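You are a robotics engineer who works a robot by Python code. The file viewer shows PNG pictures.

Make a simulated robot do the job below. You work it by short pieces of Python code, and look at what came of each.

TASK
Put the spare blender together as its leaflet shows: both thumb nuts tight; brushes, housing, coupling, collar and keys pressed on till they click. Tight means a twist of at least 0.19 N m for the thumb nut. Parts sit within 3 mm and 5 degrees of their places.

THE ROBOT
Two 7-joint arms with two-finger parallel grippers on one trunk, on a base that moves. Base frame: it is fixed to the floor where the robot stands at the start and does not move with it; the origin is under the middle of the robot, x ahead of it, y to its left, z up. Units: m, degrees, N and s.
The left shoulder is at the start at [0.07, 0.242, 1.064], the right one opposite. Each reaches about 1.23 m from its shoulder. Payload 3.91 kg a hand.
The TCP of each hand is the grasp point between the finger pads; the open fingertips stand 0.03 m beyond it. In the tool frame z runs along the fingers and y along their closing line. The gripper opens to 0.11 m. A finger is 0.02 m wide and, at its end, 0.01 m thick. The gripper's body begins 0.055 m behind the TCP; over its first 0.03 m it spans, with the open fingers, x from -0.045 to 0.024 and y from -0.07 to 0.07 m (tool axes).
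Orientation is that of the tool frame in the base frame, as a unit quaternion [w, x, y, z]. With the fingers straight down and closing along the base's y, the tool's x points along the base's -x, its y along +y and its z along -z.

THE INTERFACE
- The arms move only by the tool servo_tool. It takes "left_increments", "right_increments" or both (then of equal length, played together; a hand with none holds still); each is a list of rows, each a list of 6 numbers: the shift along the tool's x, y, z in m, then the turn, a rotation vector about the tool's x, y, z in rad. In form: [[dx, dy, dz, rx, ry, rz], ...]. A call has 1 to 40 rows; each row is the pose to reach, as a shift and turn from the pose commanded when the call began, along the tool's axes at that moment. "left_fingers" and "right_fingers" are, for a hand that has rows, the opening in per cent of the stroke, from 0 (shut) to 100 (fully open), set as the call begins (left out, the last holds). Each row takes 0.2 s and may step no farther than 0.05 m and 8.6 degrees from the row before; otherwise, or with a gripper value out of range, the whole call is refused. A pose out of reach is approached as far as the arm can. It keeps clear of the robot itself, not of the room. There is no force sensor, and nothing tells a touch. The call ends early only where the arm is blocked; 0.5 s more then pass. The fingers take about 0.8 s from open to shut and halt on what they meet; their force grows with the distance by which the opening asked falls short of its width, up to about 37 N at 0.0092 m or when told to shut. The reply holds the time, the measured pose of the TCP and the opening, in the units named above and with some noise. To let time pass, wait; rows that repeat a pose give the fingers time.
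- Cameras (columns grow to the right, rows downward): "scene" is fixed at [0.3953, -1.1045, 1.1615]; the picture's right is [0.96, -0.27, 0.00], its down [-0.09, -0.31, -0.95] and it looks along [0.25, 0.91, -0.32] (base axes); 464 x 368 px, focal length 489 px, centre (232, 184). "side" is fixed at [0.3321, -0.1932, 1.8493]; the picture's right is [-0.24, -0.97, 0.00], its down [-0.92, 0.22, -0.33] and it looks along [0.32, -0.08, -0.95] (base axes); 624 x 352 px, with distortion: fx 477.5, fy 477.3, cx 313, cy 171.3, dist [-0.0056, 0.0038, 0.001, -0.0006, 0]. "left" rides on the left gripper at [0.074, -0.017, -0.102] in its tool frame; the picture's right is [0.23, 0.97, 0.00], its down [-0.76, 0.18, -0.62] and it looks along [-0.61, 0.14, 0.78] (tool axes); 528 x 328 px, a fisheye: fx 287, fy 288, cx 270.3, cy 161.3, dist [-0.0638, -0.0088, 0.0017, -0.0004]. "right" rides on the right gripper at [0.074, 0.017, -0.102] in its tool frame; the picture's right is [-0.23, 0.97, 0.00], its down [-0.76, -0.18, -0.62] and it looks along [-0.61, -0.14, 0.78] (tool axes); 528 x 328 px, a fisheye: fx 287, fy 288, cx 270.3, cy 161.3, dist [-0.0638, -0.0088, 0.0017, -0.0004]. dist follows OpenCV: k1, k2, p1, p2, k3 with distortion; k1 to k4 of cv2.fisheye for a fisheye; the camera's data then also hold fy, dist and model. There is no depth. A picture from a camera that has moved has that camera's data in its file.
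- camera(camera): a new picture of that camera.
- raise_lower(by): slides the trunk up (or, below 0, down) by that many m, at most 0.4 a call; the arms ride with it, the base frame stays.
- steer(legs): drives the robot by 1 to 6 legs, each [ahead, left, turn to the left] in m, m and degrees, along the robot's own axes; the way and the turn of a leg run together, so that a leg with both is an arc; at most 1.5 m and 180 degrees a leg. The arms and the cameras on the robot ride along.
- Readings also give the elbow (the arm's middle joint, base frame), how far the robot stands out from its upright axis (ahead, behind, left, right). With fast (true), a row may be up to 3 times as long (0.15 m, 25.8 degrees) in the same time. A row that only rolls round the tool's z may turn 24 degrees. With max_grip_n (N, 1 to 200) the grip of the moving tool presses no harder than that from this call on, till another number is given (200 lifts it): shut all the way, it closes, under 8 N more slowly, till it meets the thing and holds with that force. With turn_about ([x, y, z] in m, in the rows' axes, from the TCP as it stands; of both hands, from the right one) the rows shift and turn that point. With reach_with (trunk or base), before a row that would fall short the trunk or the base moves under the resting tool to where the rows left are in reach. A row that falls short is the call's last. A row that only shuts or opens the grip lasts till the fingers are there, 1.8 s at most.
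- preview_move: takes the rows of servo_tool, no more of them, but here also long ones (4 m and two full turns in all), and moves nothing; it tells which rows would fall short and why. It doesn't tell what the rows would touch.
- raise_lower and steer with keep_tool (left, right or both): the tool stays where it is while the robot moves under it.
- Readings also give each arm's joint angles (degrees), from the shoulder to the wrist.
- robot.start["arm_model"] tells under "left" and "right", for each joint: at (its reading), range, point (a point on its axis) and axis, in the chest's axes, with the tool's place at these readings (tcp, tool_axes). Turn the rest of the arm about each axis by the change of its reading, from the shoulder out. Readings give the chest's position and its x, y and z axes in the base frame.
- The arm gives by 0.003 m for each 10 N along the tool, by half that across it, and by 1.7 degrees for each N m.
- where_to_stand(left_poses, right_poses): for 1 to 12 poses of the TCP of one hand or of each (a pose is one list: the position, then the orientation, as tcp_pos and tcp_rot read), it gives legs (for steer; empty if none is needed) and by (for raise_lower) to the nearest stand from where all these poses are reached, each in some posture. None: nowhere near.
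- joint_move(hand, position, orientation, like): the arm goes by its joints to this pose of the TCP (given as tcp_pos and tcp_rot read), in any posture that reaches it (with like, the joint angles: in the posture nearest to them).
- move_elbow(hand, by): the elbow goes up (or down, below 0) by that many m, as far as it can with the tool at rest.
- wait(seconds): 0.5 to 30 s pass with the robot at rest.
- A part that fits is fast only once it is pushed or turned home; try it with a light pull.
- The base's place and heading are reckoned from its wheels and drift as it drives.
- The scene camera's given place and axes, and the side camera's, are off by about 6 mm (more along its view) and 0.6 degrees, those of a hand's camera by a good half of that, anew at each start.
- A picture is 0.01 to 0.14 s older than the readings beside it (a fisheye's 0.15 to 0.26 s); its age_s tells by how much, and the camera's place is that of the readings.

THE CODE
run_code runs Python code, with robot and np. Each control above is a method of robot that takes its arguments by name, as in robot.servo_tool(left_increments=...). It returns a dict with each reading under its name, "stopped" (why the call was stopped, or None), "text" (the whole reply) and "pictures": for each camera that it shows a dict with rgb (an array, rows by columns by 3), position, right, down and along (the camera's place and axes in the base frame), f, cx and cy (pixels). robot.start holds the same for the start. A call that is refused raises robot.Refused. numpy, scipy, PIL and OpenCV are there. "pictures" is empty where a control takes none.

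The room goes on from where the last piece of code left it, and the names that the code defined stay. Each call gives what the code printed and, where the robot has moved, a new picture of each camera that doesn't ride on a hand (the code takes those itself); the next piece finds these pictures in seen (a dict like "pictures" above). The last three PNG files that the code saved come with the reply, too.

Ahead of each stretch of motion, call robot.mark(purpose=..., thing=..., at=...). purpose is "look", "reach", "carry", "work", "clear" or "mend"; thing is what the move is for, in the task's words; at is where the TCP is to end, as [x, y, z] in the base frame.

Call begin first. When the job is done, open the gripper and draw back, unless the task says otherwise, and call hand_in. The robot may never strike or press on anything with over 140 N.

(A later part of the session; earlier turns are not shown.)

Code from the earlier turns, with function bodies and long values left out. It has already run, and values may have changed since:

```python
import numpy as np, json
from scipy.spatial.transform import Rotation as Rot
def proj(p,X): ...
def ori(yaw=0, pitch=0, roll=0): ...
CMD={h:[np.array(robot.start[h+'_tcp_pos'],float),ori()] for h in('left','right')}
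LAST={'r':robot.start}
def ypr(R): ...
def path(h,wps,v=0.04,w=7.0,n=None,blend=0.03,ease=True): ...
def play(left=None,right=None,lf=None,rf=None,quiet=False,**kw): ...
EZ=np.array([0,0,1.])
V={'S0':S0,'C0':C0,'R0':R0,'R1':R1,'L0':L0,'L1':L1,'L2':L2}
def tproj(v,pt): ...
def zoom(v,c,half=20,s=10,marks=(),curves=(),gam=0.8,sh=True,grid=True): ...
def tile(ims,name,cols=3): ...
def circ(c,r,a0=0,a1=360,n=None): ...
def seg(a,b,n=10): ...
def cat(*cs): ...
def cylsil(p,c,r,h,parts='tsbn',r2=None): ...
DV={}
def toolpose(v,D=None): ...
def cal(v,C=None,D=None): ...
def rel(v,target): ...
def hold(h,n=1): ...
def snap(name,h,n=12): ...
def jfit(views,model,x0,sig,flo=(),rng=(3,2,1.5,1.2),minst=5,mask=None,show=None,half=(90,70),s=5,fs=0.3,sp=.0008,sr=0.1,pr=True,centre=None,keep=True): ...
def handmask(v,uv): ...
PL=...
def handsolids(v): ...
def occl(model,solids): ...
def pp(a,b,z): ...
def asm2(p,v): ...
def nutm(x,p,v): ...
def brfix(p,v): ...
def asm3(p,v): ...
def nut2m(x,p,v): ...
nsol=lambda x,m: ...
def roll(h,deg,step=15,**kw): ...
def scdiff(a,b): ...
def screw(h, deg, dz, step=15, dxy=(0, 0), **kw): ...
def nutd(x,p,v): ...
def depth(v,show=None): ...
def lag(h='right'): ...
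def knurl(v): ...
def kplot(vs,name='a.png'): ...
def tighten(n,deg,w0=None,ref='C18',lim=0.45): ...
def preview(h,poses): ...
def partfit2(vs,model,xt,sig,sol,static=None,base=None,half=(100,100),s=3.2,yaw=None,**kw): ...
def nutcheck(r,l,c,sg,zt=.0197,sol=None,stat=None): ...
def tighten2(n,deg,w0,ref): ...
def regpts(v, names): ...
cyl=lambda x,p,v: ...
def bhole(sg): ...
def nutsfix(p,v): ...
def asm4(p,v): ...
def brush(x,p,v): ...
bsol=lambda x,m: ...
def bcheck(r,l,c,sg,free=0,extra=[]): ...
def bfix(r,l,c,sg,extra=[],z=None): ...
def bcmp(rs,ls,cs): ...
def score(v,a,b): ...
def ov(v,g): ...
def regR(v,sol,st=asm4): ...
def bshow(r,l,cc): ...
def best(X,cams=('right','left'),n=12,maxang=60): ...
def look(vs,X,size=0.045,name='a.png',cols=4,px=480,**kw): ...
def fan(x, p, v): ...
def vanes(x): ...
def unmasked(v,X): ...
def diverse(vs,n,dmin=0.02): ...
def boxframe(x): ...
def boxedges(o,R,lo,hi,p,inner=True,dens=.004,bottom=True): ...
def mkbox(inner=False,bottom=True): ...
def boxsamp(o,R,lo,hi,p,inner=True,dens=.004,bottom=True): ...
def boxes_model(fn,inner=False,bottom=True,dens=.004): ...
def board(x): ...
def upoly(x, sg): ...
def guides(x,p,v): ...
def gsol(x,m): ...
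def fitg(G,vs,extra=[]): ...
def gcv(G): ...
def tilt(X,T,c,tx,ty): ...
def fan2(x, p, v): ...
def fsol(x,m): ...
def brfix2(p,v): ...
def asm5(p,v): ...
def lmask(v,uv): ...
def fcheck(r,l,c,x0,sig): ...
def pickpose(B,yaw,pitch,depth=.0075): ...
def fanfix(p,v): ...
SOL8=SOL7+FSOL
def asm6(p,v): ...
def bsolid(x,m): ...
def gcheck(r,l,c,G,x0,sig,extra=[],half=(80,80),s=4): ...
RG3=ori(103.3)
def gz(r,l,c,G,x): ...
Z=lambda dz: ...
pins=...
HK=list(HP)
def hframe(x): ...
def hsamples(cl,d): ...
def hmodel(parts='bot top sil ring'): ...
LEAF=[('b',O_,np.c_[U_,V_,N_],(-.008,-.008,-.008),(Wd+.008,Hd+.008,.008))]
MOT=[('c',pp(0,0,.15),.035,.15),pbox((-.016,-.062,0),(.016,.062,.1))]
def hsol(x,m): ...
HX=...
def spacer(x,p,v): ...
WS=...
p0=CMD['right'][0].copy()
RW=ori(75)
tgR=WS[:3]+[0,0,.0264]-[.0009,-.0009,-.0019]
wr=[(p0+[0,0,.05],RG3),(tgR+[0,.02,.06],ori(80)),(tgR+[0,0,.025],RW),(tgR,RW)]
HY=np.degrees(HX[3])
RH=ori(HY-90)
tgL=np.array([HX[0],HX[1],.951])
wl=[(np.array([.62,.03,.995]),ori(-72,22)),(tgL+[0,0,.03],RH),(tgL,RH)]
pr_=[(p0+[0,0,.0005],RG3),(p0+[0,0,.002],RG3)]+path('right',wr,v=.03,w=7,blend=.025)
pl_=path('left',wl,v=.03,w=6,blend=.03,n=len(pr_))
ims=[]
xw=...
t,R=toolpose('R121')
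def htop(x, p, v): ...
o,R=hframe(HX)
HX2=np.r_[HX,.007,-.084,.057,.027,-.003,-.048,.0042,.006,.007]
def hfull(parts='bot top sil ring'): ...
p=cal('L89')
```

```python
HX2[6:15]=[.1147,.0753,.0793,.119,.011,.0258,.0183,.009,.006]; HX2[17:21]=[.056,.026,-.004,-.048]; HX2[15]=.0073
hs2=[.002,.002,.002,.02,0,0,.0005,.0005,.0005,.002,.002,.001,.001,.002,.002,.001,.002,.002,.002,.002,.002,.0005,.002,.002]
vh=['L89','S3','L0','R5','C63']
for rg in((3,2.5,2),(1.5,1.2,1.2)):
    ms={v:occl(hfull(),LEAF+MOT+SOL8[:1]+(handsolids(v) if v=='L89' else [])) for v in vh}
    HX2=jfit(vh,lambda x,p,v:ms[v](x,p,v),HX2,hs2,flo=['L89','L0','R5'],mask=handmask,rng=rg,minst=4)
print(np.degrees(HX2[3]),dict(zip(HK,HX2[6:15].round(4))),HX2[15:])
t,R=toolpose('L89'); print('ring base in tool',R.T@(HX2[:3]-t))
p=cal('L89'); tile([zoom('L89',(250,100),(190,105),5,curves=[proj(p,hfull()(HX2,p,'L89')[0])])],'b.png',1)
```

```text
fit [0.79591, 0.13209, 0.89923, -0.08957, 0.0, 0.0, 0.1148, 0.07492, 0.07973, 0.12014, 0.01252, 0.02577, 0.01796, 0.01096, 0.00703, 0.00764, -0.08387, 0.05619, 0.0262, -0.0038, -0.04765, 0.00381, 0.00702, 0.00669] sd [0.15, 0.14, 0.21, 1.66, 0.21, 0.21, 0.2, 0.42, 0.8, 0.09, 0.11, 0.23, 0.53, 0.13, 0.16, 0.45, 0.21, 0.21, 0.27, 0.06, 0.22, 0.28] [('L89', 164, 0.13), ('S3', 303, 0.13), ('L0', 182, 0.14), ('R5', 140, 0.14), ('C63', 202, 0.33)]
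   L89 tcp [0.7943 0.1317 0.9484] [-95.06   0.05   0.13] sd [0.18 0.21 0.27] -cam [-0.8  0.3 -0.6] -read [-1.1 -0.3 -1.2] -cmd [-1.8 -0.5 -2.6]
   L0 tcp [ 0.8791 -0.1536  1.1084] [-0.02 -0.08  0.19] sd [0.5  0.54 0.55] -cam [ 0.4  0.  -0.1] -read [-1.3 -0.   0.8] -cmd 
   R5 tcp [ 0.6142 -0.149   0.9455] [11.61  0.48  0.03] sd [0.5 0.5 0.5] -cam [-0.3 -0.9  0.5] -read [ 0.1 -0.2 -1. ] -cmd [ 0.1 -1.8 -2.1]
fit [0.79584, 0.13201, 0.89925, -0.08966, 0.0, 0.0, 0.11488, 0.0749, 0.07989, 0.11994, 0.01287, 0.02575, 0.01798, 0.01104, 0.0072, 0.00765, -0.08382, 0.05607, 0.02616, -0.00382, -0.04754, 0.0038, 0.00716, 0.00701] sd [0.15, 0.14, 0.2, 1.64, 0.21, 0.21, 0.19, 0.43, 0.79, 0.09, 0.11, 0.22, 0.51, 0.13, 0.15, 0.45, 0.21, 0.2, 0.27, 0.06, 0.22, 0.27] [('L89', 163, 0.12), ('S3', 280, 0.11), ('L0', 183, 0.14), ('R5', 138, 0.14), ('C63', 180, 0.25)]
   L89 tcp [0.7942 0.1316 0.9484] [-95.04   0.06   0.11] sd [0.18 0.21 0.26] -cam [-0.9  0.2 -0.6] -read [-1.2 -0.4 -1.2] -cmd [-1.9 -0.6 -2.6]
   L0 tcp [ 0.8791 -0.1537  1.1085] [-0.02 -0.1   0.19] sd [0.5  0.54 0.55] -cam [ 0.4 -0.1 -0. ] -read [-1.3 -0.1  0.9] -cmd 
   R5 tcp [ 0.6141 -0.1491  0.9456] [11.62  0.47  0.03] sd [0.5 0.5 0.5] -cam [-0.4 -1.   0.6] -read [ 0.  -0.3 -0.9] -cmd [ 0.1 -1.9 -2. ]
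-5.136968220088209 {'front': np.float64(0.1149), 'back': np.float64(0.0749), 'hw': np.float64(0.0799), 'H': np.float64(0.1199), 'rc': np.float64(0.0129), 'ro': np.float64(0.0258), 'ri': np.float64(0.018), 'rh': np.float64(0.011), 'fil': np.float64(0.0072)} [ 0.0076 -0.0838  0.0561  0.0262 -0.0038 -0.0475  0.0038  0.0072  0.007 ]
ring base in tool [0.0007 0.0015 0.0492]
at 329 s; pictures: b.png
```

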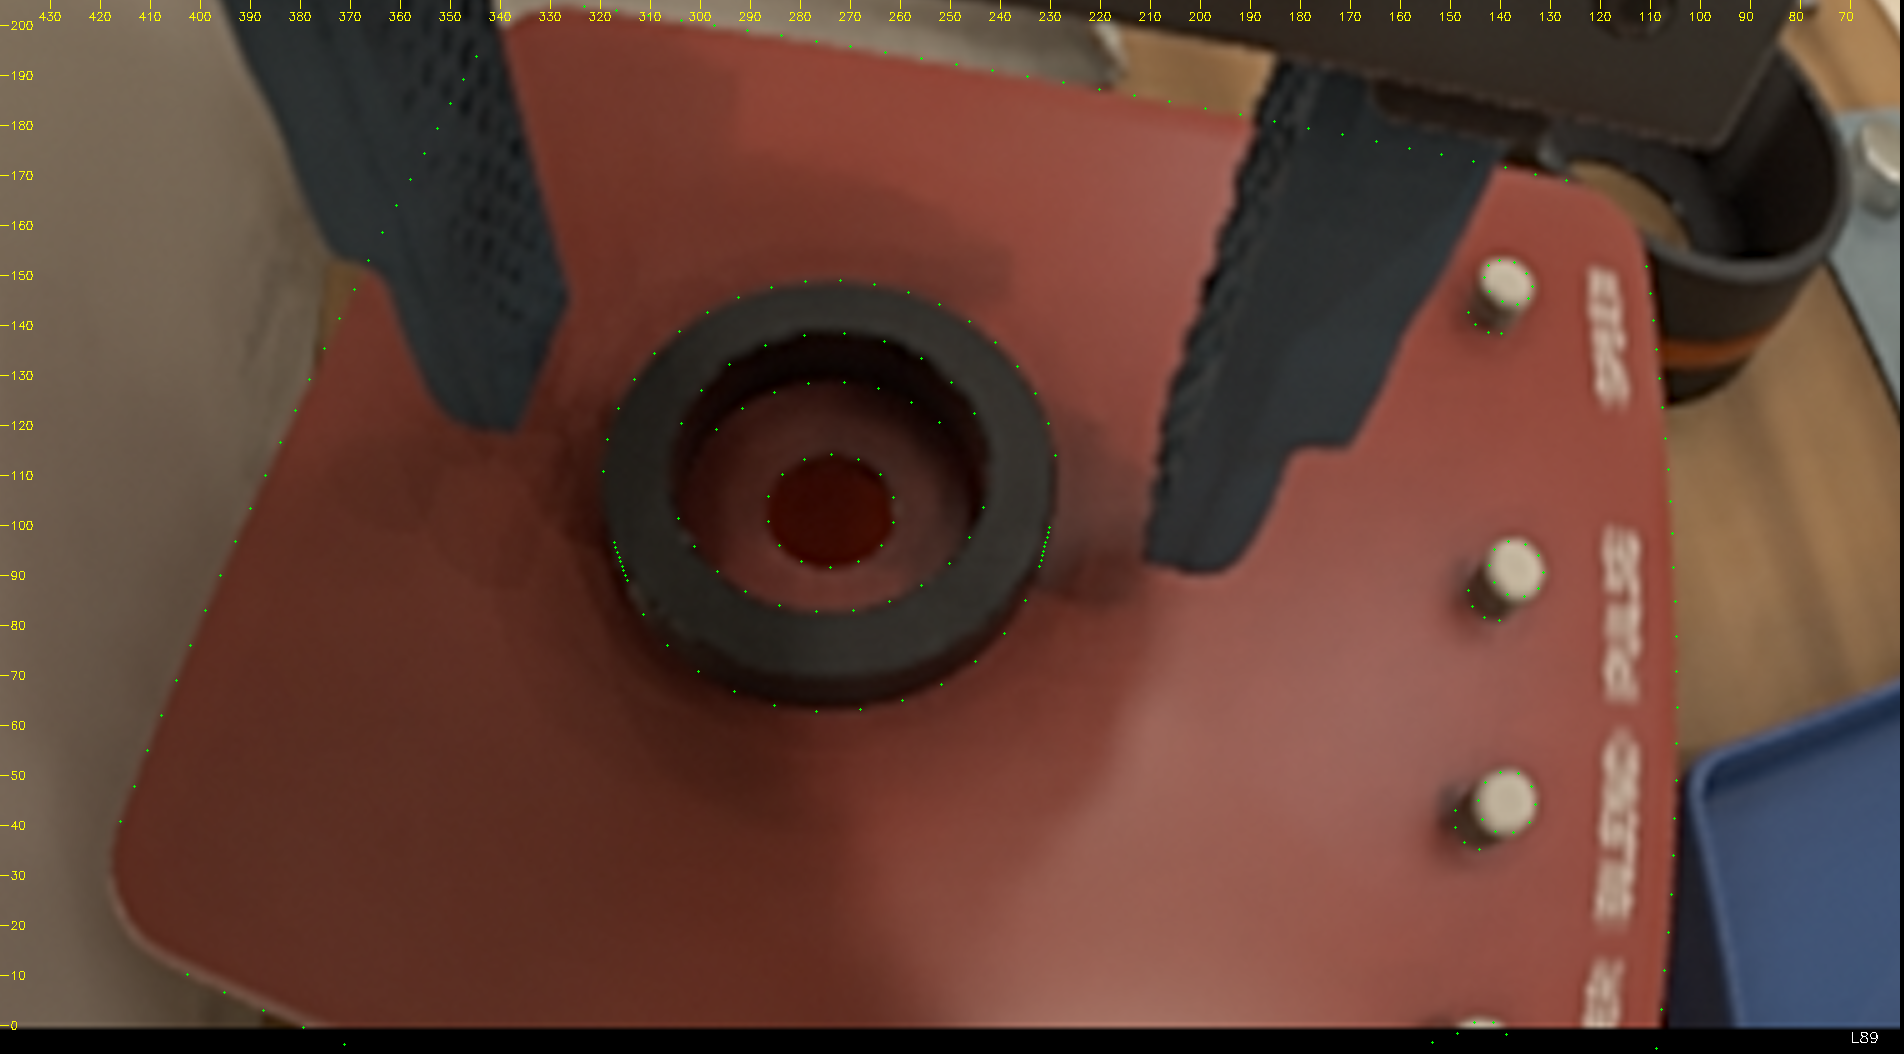

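```python
ims=[]
for v in('L89','R121'):
    w=V[v]['w']
    for sg in(1,-1):
        pts=[np.array([(x_,sg*(w/2+y_),z_) for x_,y_ in((.01,0),(.01,.01),(-.01,0))]) for z_ in(.0324,)]
        line=np.array([(.01,sg*w/2,z_) for z_ in np.arange(.02,.0365,.002)])
        ims.append(zoom(v,tproj(v,np.array([.005,sg*(w/2+.004),.028])),25,9,marks=[tproj(v,pts[0])],curves=[tproj(v,line)],gam=.6))
tile(ims,'a.png',4)
```

```text
at 329 s; pictures: a.png
```

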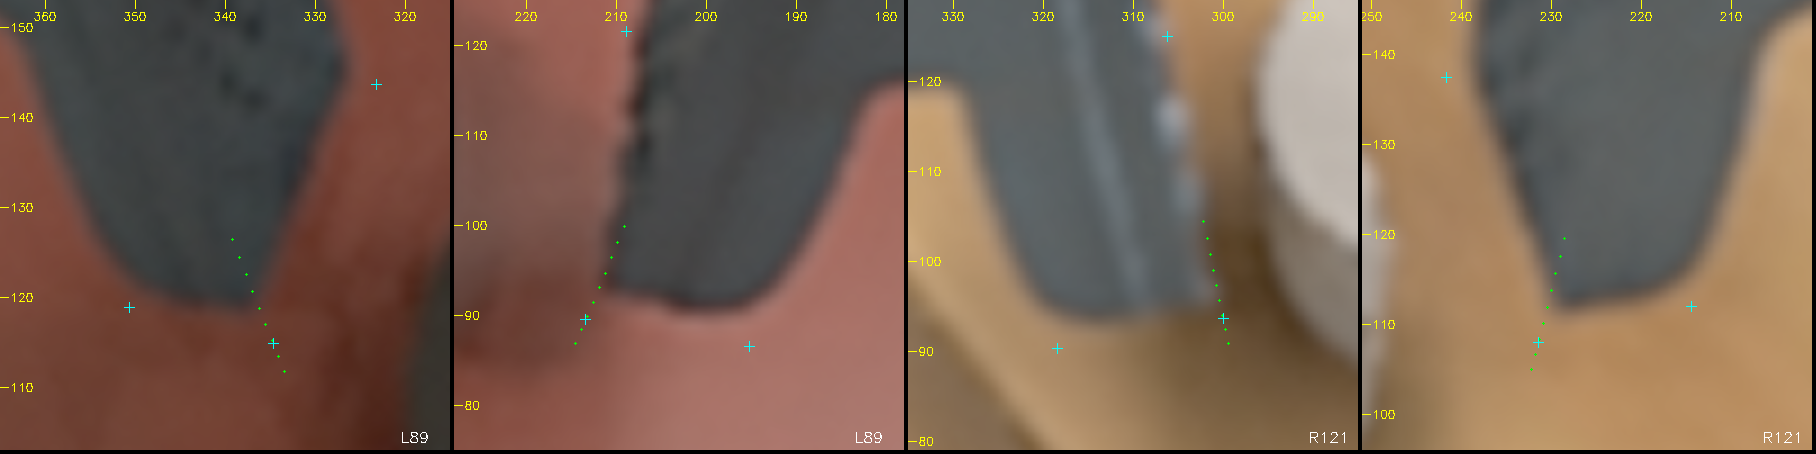

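```python
tl_2=rel('L89',HX2[:3]+[0,0,.0340]); tr_2=rel('R121',xw[:3]+[0,0,.0262])
print(tl_2,tr_2)
robot.mark(purpose='reach',thing='housing',at=tl_2.tolist())
play(left=path('left',[(tl_2,RH)],n=3),right=path('right',[(tr_2,RW)],n=3))
snap('L90','left')
play(left=hold('left',1),right=hold('right',1),lf=0.0,rf=0.0,max_grip_n=200)
snap('L91','left'); snap('R122','right'); snap('S5','side')
def hfit1(v,x0):
    DV.pop(v,None); m=occl(hfull(),handsolids(v))
    x=jfit([v],m,x0,[.002,.002,.002,.02,.01,.01]+[0]*18,flo=[],mask=handmask,rng=(4,3,2,1.5),minst=4)
    t,R=toolpose(v); o,Rh=hframe(x); print('ring base in tool',R.T@(x[:3]-t),'yaw rel',np.degrees(x[3])-ypr(R)[0],'tilt',np.degrees(x[4:6])); return x
hfit1('L90',HX2); x=hfit1('L91',HX2)
p=cal('L91'); tile([zoom('L91',(250,110),(190,110),3.2,curves=[proj(p,hfull()(x,p,'L91')[0])]),zoom('R122',(270,120),50,7)],'b.png',2)
```

```text
[0.7977 0.1326 0.9358] [ 0.5794 -0.4856  0.8293]
left t=329.8 pos [0.7962 0.1335 0.9337] err mm [-1.5  0.9 -2.1] ypr [-95.11  -0.     0.  ] rerr [ 0.    0.   -0.05] w 0.0673 q [94.4, 38.9, -88.7, 99.6, 93.7, -93.2, -34.1] 
right t=329.8 pos [ 0.5802 -0.4866  0.8267] err mm [ 0.8 -1.  -2.6] ypr [75.05  0.23  0.11] rerr [0.25 0.05 0.05] w 0.0379 q [-34.8, 103.8, 23.5, 123.5, 92.7, -73.3, -35.1] 
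L90 cam-tcp [0.7959 0.1328 0.9336] [-95.08   0.05  -0.05] read [0.7962 0.1335 0.9337] [-95.11  -0.     0.  ]
left t=331.1 pos [0.7966 0.1334 0.9336] err mm [-1.1  0.8 -2.2] ypr [-94.94  -0.15  -0.17] rerr [0.17 0.15 0.11] w 0.0506 q [94.4, 38.8, -88.7, 99.5, 93.7, -93.3, -34.1] 
right t=331.1 pos [ 0.5801 -0.4867  0.8269] err mm [ 0.7 -1.1 -2.4] ypr [75.05 -0.18  0.14] rerr [-0.14  0.18  0.05] w 0.0247 q [-34.8, 104.1, 23.4, 123.6, 92.7, -73.5, -35.0] 
L91 cam-tcp [0.796  0.1321 0.9331] [-95.1   -0.14  -0.03] read [0.7966 0.1334 0.9336] [-94.94  -0.15  -0.17]
R122 cam-tcp [ 0.5806 -0.4865  0.827 ] [75.12 -0.2  -0.04] read [ 0.5801 -0.4867  0.8269] [75.05 -0.18  0.14]
fit [0.79606, 0.13285, 0.89642, -0.09162, 0.00496, -0.00091, 0.11488, 0.0749, 0.07989, 0.11994, 0.01287, 0.02575, 0.01798, 0.01104, 0.0072, 0.00765, -0.08382, 0.05607, 0.02616, -0.00382, -0.04754, 0.0038, 0.00716, 0.00701] sd [0.07, 0.1, 0.13, 1.46, 1.9, 3.12] [('L90', 164, 0.14)]
ring base in tool [0.0001 0.0002 0.0372] yaw rel 89.83149825150979 tilt [ 0.2841 -0.0523]
fit [0.79632, 0.13155, 0.8987, -0.09225, 0.00303, -0.00326, 0.11488, 0.0749, 0.07989, 0.11994, 0.01287, 0.02575, 0.01798, 0.01104, 0.0072, 0.00765, -0.08382, 0.05607, 0.02616, -0.00382, -0.04754, 0.0038, 0.00716, 0.00701] sd [0.08, 0.1, 0.12, 1.41, 1.97, 2.96] [('L91', 149, 0.11)]
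ring base in tool [-0.0006  0.0004  0.0344] yaw rel 89.81388914128728 tilt [ 0.1735 -0.1871]
at 331 s; pictures: scene, side
```

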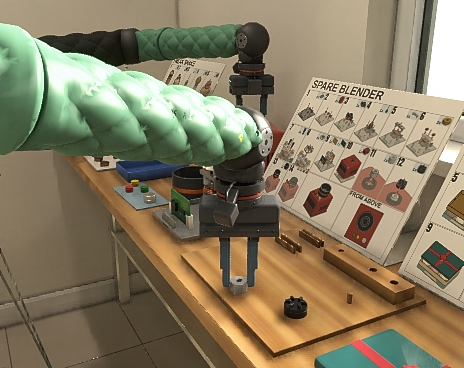

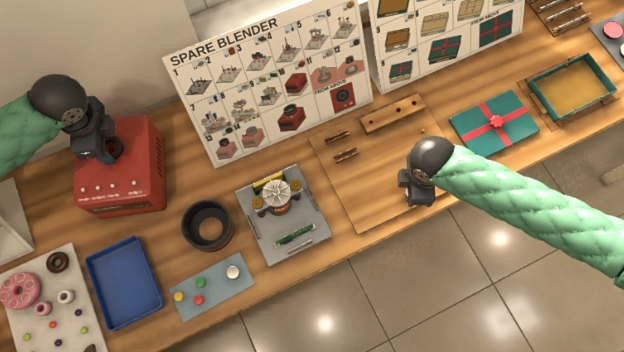

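```python
snap('L92','left'); xa=hfit1('L90',HX2); xb=hfit1('L92',HX2)
tile([zoom(v,(250,110),(190,110),2.5,curves=[proj(cal(v),hfull()(xx,cal(v),v)[0])],gam=.6) for v,xx in(('L90',xa),('L92',xb))]+[zoom('R122',(270,120),50,5.5),zoom('L92',(272,125),(80,50),5.5,gam=.5)],'b.png',2)
```

```text
L92 cam-tcp [0.796  0.1321 0.9331] [-95.1   -0.14  -0.03] read [0.7966 0.1334 0.9336] [-94.94  -0.15  -0.17]
fit [0.79606, 0.13285, 0.89642, -0.09162, 0.00496, -0.00091, 0.11488, 0.0749, 0.07989, 0.11994, 0.01287, 0.02575, 0.01798, 0.01104, 0.0072, 0.00765, -0.08382, 0.05607, 0.02616, -0.00382, -0.04754, 0.0038, 0.00716, 0.00701] sd [0.07, 0.1, 0.13, 1.46, 1.9, 3.12] [('L90', 164, 0.14)]
ring base in tool [0.0001 0.0002 0.0372] yaw rel 89.83149825150979 tilt [ 0.2841 -0.0523]
fit [0.79632, 0.13155, 0.89871, -0.0922, 0.00301, -0.00318, 0.11488, 0.0749, 0.07989, 0.11994, 0.01287, 0.02575, 0.01798, 0.01104, 0.0072, 0.00765, -0.08382, 0.05607, 0.02616, -0.00382, -0.04754, 0.0038, 0.00716, 0.00701] sd [0.08, 0.09, 0.12, 1.41, 1.98, 2.96] [('L92', 148, 0.12)]
ring base in tool [-0.0006  0.0004  0.0344] yaw rel 89.8171618637158 tilt [ 0.1723 -0.1819]
at 331 s; pictures: b.png
```

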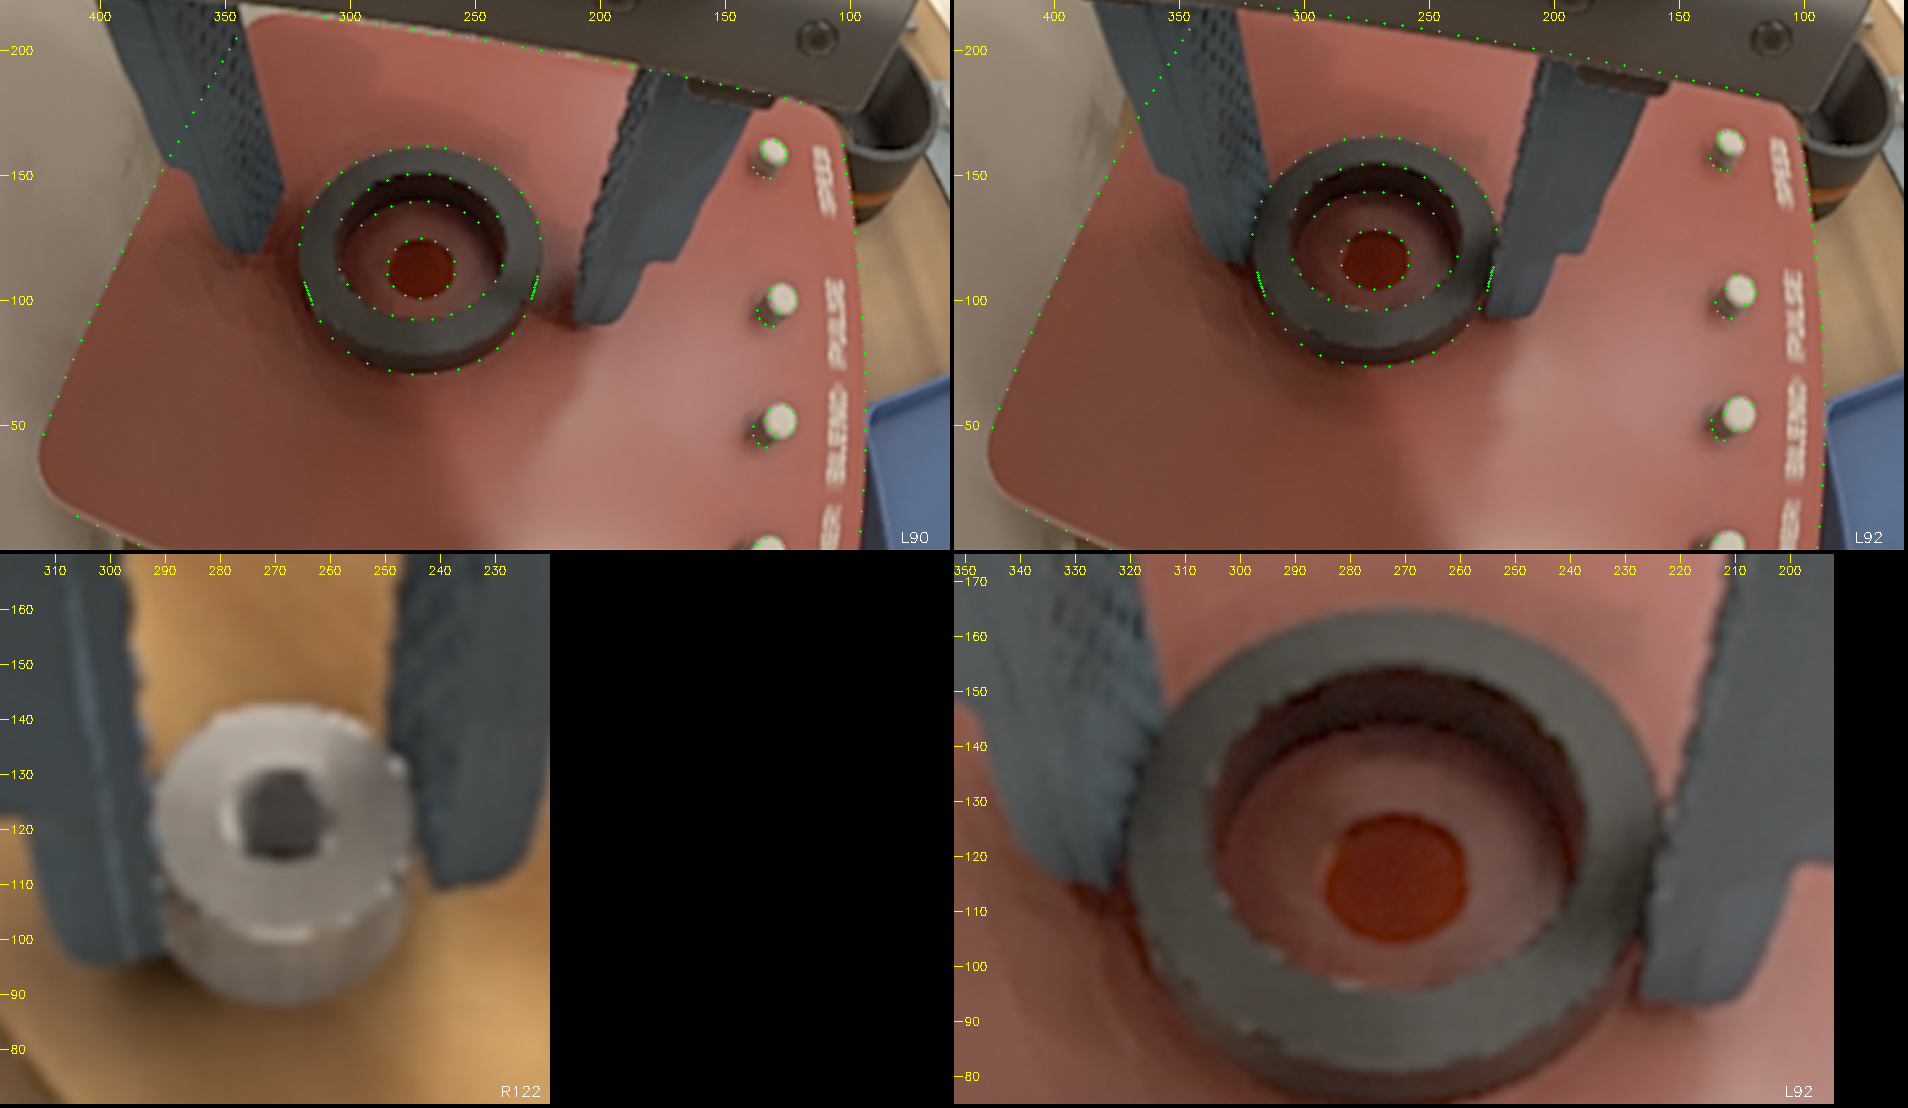

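```python
l0=CMD['left'][0].copy(); r0=CMD['right'][0].copy()
RO_=ori(42,22); obs=np.array([.453,-.333,.908])
wl=[(l0+[0,0,.012],RH),(l0+[0,0,.065],RH)]
wr=[(r0+[0,0,.035],RW),(obs,RO_)]
pr_=path('right',wr,v=.028,w=6,blend=.02); n=len(pr_)
s=np.linspace(0,1,n+1)[1:]; pl_=[(l0+[0,0,.065*(3*u*u-2*u**3)],RH) for u in s]
if preview('right',pr_):
    robot.mark(purpose='carry',thing='housing',at=(pp(0,0,.12)+[0,0,.034]).tolist())
    play(left=pl_,right=pr_)
snap('L93','left'); snap('R123','right'); snap('C78','scene')
x0=xb.copy(); x0[2]+=.064; xl=hfit1('L93',x0)
tile([zoom('R123',(264,164),(264,164),2),zoom('C78',(232,184),(232,164),2,curves=[proj(cal('C78'),hfull()(xl,cal('C78'),'C78')[0])])],'b.png',1)
```

```text
right hand would fall short: row 8, 9, 10 (row 8: joint 4 at its end (1 is at the shoulder); short by 0.004 m and 1.0 degrees; the last pose is in reach with the trunk moved by -0.15 m; with reach_with the robot looks for a place from which the rows are in reach)
L93 cam-tcp [0.796  0.1321 0.9331] [-95.1   -0.14  -0.03] read [0.7966 0.1334 0.9336] [-94.94  -0.15  -0.17]
R123 cam-tcp [ 0.5806 -0.4865  0.827 ] [75.12 -0.2  -0.04] read [ 0.5801 -0.4867  0.8269] [75.05 -0.18  0.14]
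fit [0.79626, 0.13155, 0.96348, -0.10268, 0.00335, 0.00057, 0.11488, 0.0749, 0.07989, 0.11994, 0.01287, 0.02575, 0.01798, 0.01104, 0.0072, 0.00765, -0.08382, 0.05607, 0.02616, -0.00382, -0.04754, 0.0038, 0.00716, 0.00701] sd [0.57, 0.59, 0.72, 5.94, 6.13, 7.42] [('L93', 17, 0.19)]
ring base in tool [-0.0005  0.0003 -0.0304] yaw rel 89.21628644649351 tilt [0.1918 0.0324]
at 331 s; pictures: scene, side, b.png
```

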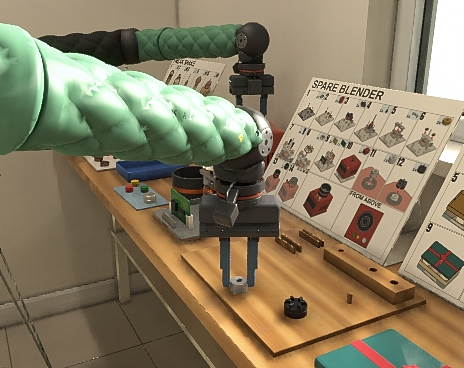

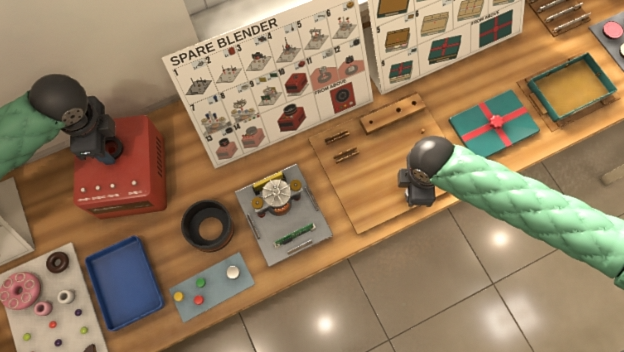

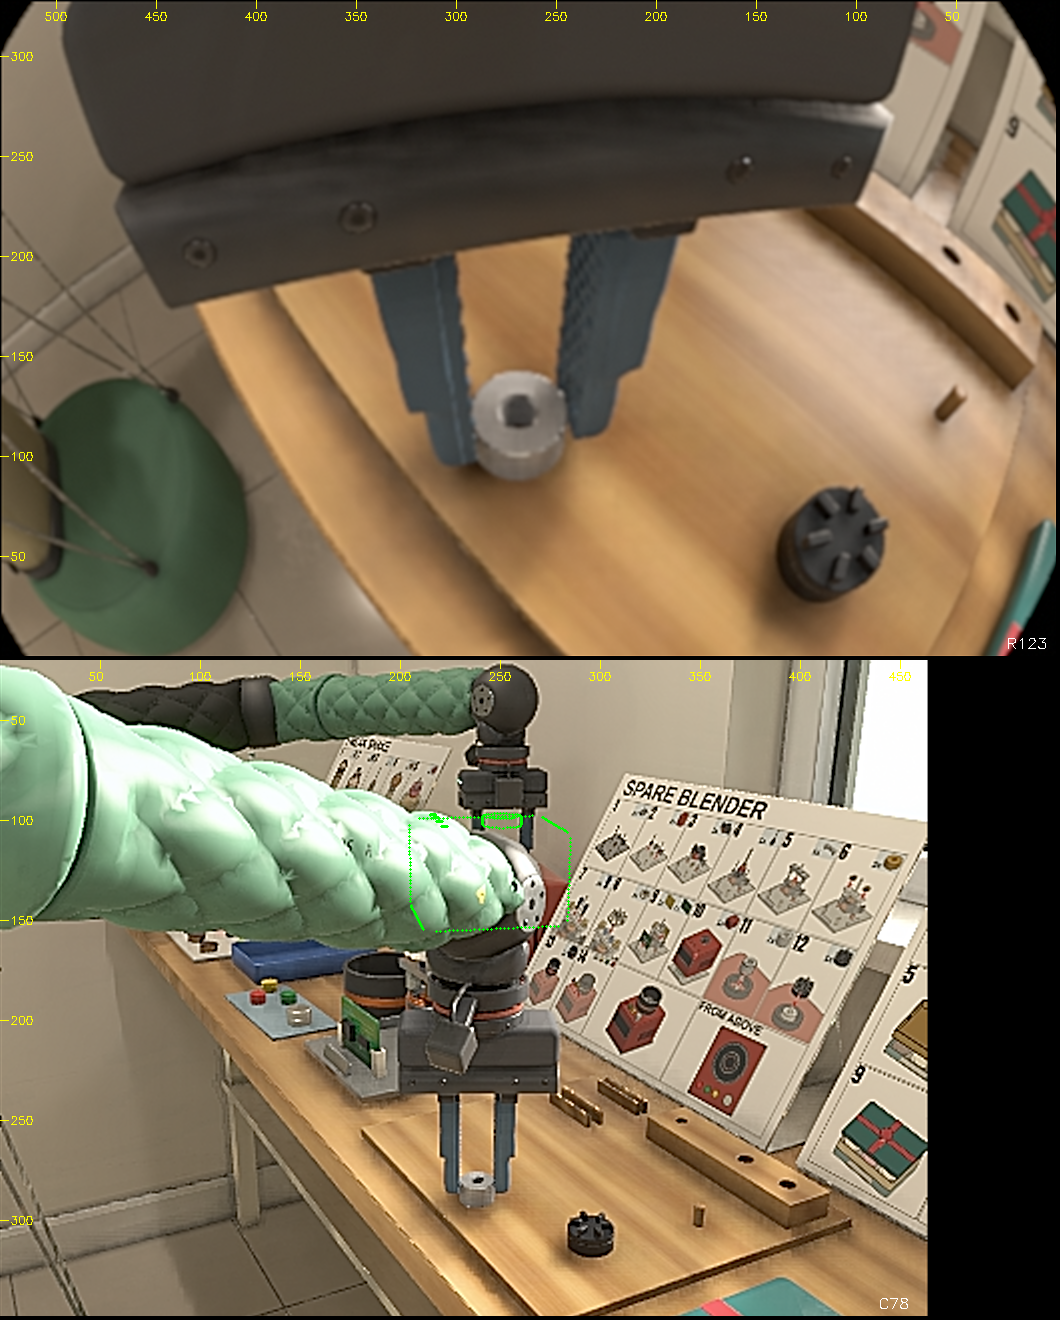

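```python
RO_=ori(58,20); obs=np.array([.518,-.378,.915])
wr=[(r0+[0,0,.035],RW),(obs,RO_)]
pr_=path('right',wr,v=.022,w=5,blend=.02); n=len(pr_)
s=np.linspace(0,1,n+1)[1:]; pl_=[(l0+[0,0,.065*(3*u*u-2*u**3)],RH) for u in s]
if preview('right',pr_):
    robot.mark(purpose='carry',thing='housing',at=(pp(0,0,.12)+[0,0,.034]).tolist())
    play(left=pl_,right=pr_)
    snap('L93','left'); snap('R123','right'); snap('C78','scene')
    x0=xb.copy(); x0[2]+=.064; xl=hfit1('L93',x0)
    tile([zoom('R123',(264,164),(264,164),2),zoom('C78',(232,184),(232,164),2,curves=[proj(cal('C78'),hfull()(xl,cal('C78'),'C78')[0])])],'b.png',1)
```

```text
every row is in reach
left t=333.6 pos [0.7983 0.133  0.9996] err mm [ 0.6  0.4 -1.2] ypr [-94.94  -0.08  -0.08] rerr [0.08 0.08 0.11] w 0.0506 q [98.1, 38.1, -86.6, 98.1, 97.0, -97.1, -34.4] 
right t=333.6 pos [ 0.5182 -0.3782  0.9141] err mm [ 0.2 -0.2 -0.9] ypr [57.96 20.07  0.08] rerr [ 0.1   0.03 -0.01] w 0.0247 q [-25.0, 92.9, 28.7, 137.4, 97.6, -70.6, -9.9] 
L93 cam-tcp [0.7967 0.1309 0.9993] [-95.06  -0.07   0.06] read [0.7983 0.133  0.9996] [-94.94  -0.08  -0.08]
R123 cam-tcp [ 0.5186 -0.378   0.9133] [58.08 20.02  0.05] read [ 0.5182 -0.3782  0.9141] [57.96 20.07  0.08]
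fit [0.79711, 0.13023, 0.96487, -0.09208, 0.00351, -0.00118, 0.11488, 0.0749, 0.07989, 0.11994, 0.01287, 0.02575, 0.01798, 0.01104, 0.0072, 0.00765, -0.08382, 0.05607, 0.02616, -0.00382, -0.04754, 0.0038, 0.00716, 0.00701] sd [0.09, 0.1, 0.12, 1.42, 1.92, 2.83] [('L93', 150, 0.14)]
ring base in tool [-0.0007  0.0004  0.0345] yaw rel 89.78440793707463 tilt [ 0.2009 -0.0679]
at 334 s; pictures: scene, side, b.png
```

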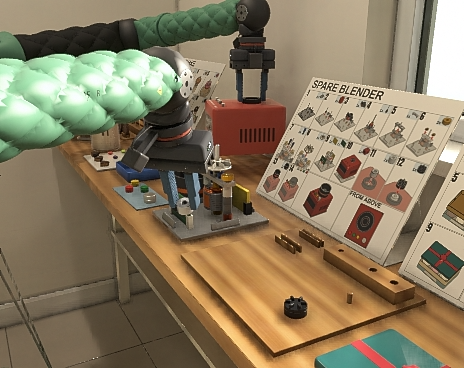

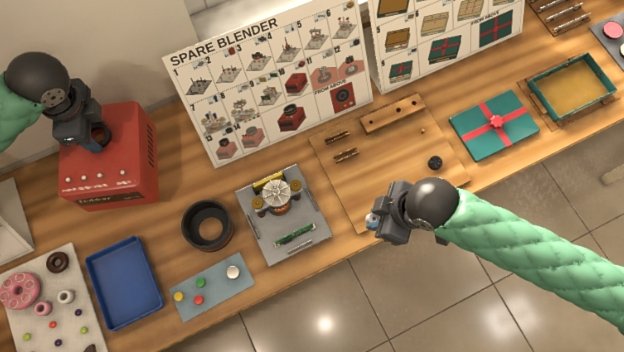

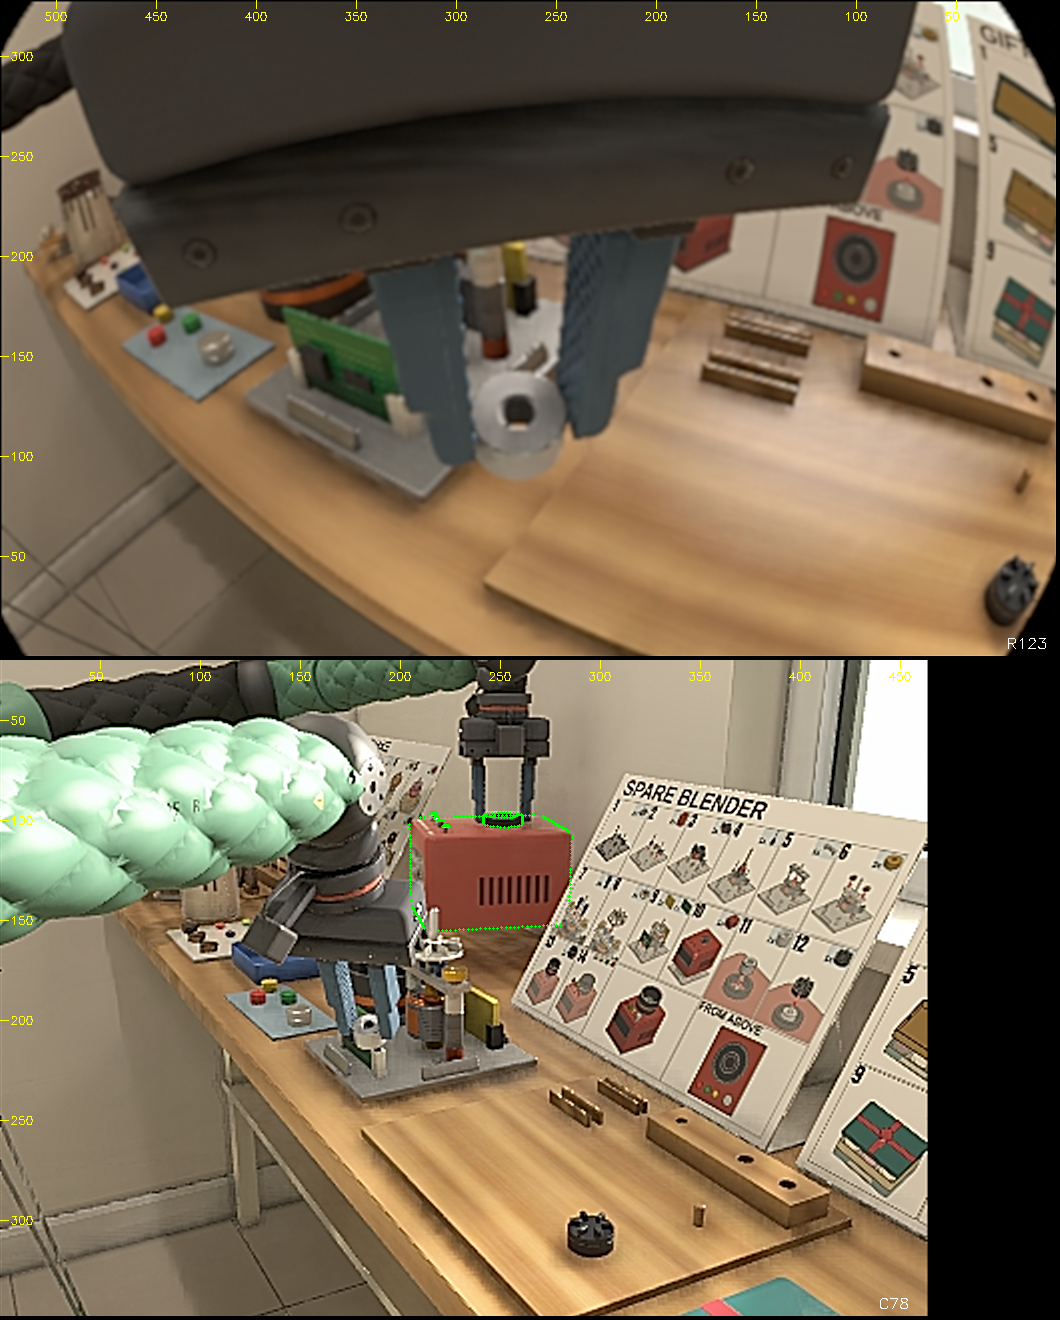

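```python
def railframe(x):
    o=pp(x[0],x[1],0); return o,Rot.from_euler('z',PL[3]+x[2]).as_matrix()
def rails(x):
    # x: da,db,dyaw, half X outer, half Y outer, thickness, height, half len front/back, half len sides, outline half X, half Y
    o,R=railframe(x); a,b,t,h,l1,l2=x[3:9]
    return [(o,R,(-a,-l1,0),(-a+t,l1,h)),(o,R,(a-t,-l1,0),(a,l1,h)),(o,R,(-l2,b-t,0),(l2,b,h)),(o,R,(-l2,-b,0),(l2,-b+t,h))]
def outline(x,p,v):
    o,R=railframe(x); A=[o+R@np.array([a*x[9],b*x[10],0]) for a,b in((-1,1),(-1,-1),(1,-1),(1,1))]
    return cat(*[seg(A[i]+.03*(A[(i+1)%4]-A[i]),A[i]+.97*(A[(i+1)%4]-A[i]),30) for i in range(4)])
RX=np.array([-.0197,0,0,.0905,.0745,.003,.011,.03,.035,.0949,.079])
vr=[v for v in['R21','R100','R79','R44','R12','R118','R112','R106','R63'] if v in DV]
NOR=[s for i,s in enumerate(SOL8) if not(1<=i<=4)]
look(vr[:6]+['L88','C76'],pp(-.02,0,0),.11,cols=4,curves=lambda p:[proj(p,boxes_model(rails,True)(RX,p,0)[0]),proj(p,outline(RX,p,0)[0])])
X=pp(-.107,0,.006); look(['R100','R79','R118','L88','C76','R123'],X,.04,cols=3,px=600,name='b.png',curves=lambda p:[proj(p,boxes_model(rails,True)(RX,p,0)[0])])
```

```text
at 334 s; pictures: a.png, b.png
```

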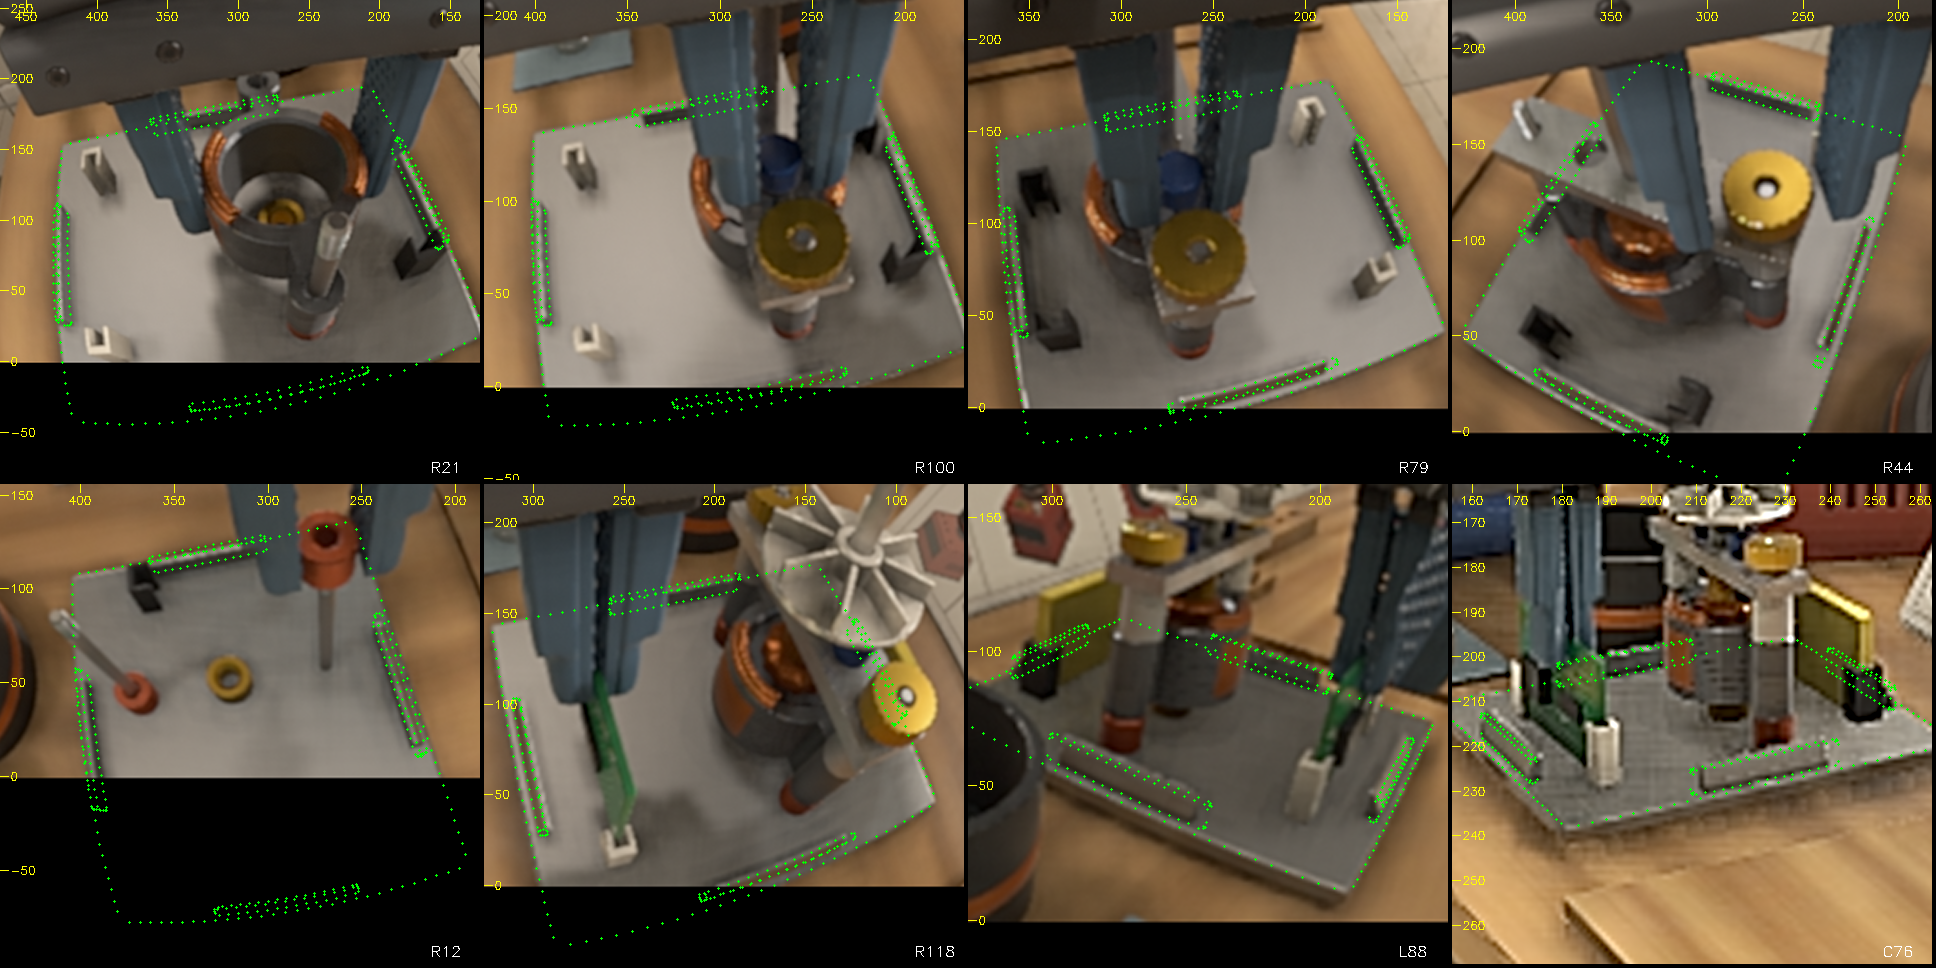

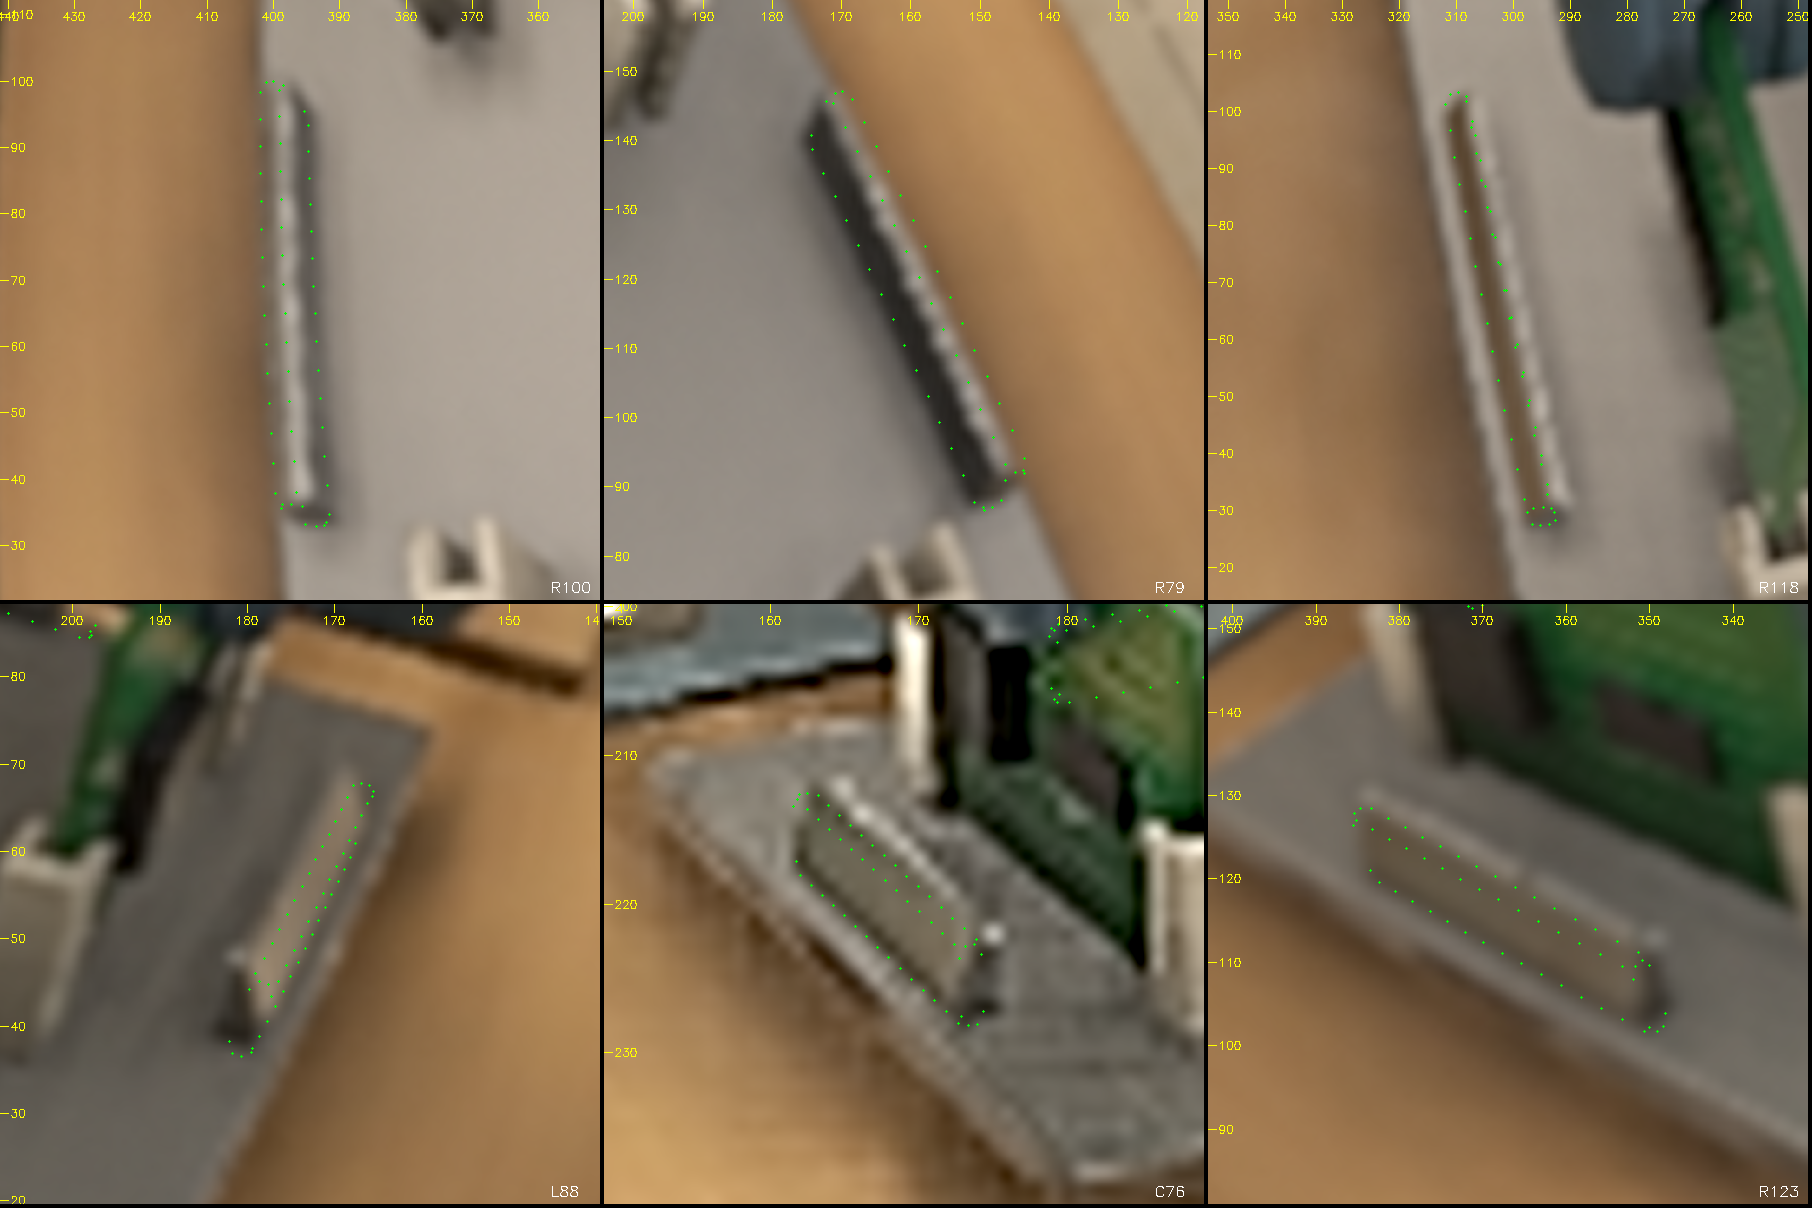

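```python
ht=np.array([-.0007,.0004,.0345]); RH2=ori(12.75-89.8)
def hcmd(P,R): return np.asarray(P)-R@ht-[-.001,-.0008,-.002]
B_=pp(.15,.24,0); B_[2]=1.05; C_=pp(.03,.12,0); C_[2]=1.083; D_=pp(0,0,0); D_[2]=1.08; E_=pp(0,0,0); E_[2]=.953
wl=[(hcmd(B_,ori(-90)),ori(-90)),(hcmd(C_,ori(-80)),ori(-80)),(hcmd(D_,RH2),RH2),(hcmd(E_,RH2),RH2)]
ps=path('left',wl,v=.022,w=4,blend=.022); ps.append(ps[-1])
if preview('left',ps):
    robot.mark(purpose='carry',thing='housing',at=(hcmd(pp(0,0,.119),RH2)).tolist())
    play(left=ps)
    snap('L94','left'); snap('R124','right'); snap('C79','scene'); snap('S6','side')
    x0=xl.copy(); x0[:3]=E_; x0[3]=np.radians(12.75); x0[4:6]=0
    tile([zoom(v,c_,h_,s_,curves=[proj(cal(v),hfull()(x0,cal(v),v)[0])]) for v,c_,h_,s_ in(('L94',(250,110),(190,110),2.5),('R124',(310,130),(120,70),4),('C79',(215,185),(95,55),5),('S6',(275,205),(95,55),5))],'b.png',2)
```

```text
every row is in reach
left t=339.5 pos [ 0.6226 -0.1867  0.9872] err mm [-0.9  1.1 -2.3] ypr [-77.34  -0.02  -0.16] rerr [-0.02  0.16 -0.29] w 0.0506 q [101.5, 11.8, -88.9, 103.8, 101.5, -90.5, 14.8] 
L94 cam-tcp [ 0.6222 -0.189   0.9867] [-77.27  -0.12  -0.16] read [ 0.6226 -0.1867  0.9872] [-77.34  -0.02  -0.16]
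R124 cam-tcp [ 0.5191 -0.3785  0.9132] [58.01 20.12  0.09] read [ 0.5199 -0.3785  0.914 ] [57.96 20.07  0.08]
at 339 s; pictures: scene, side, b.png
```

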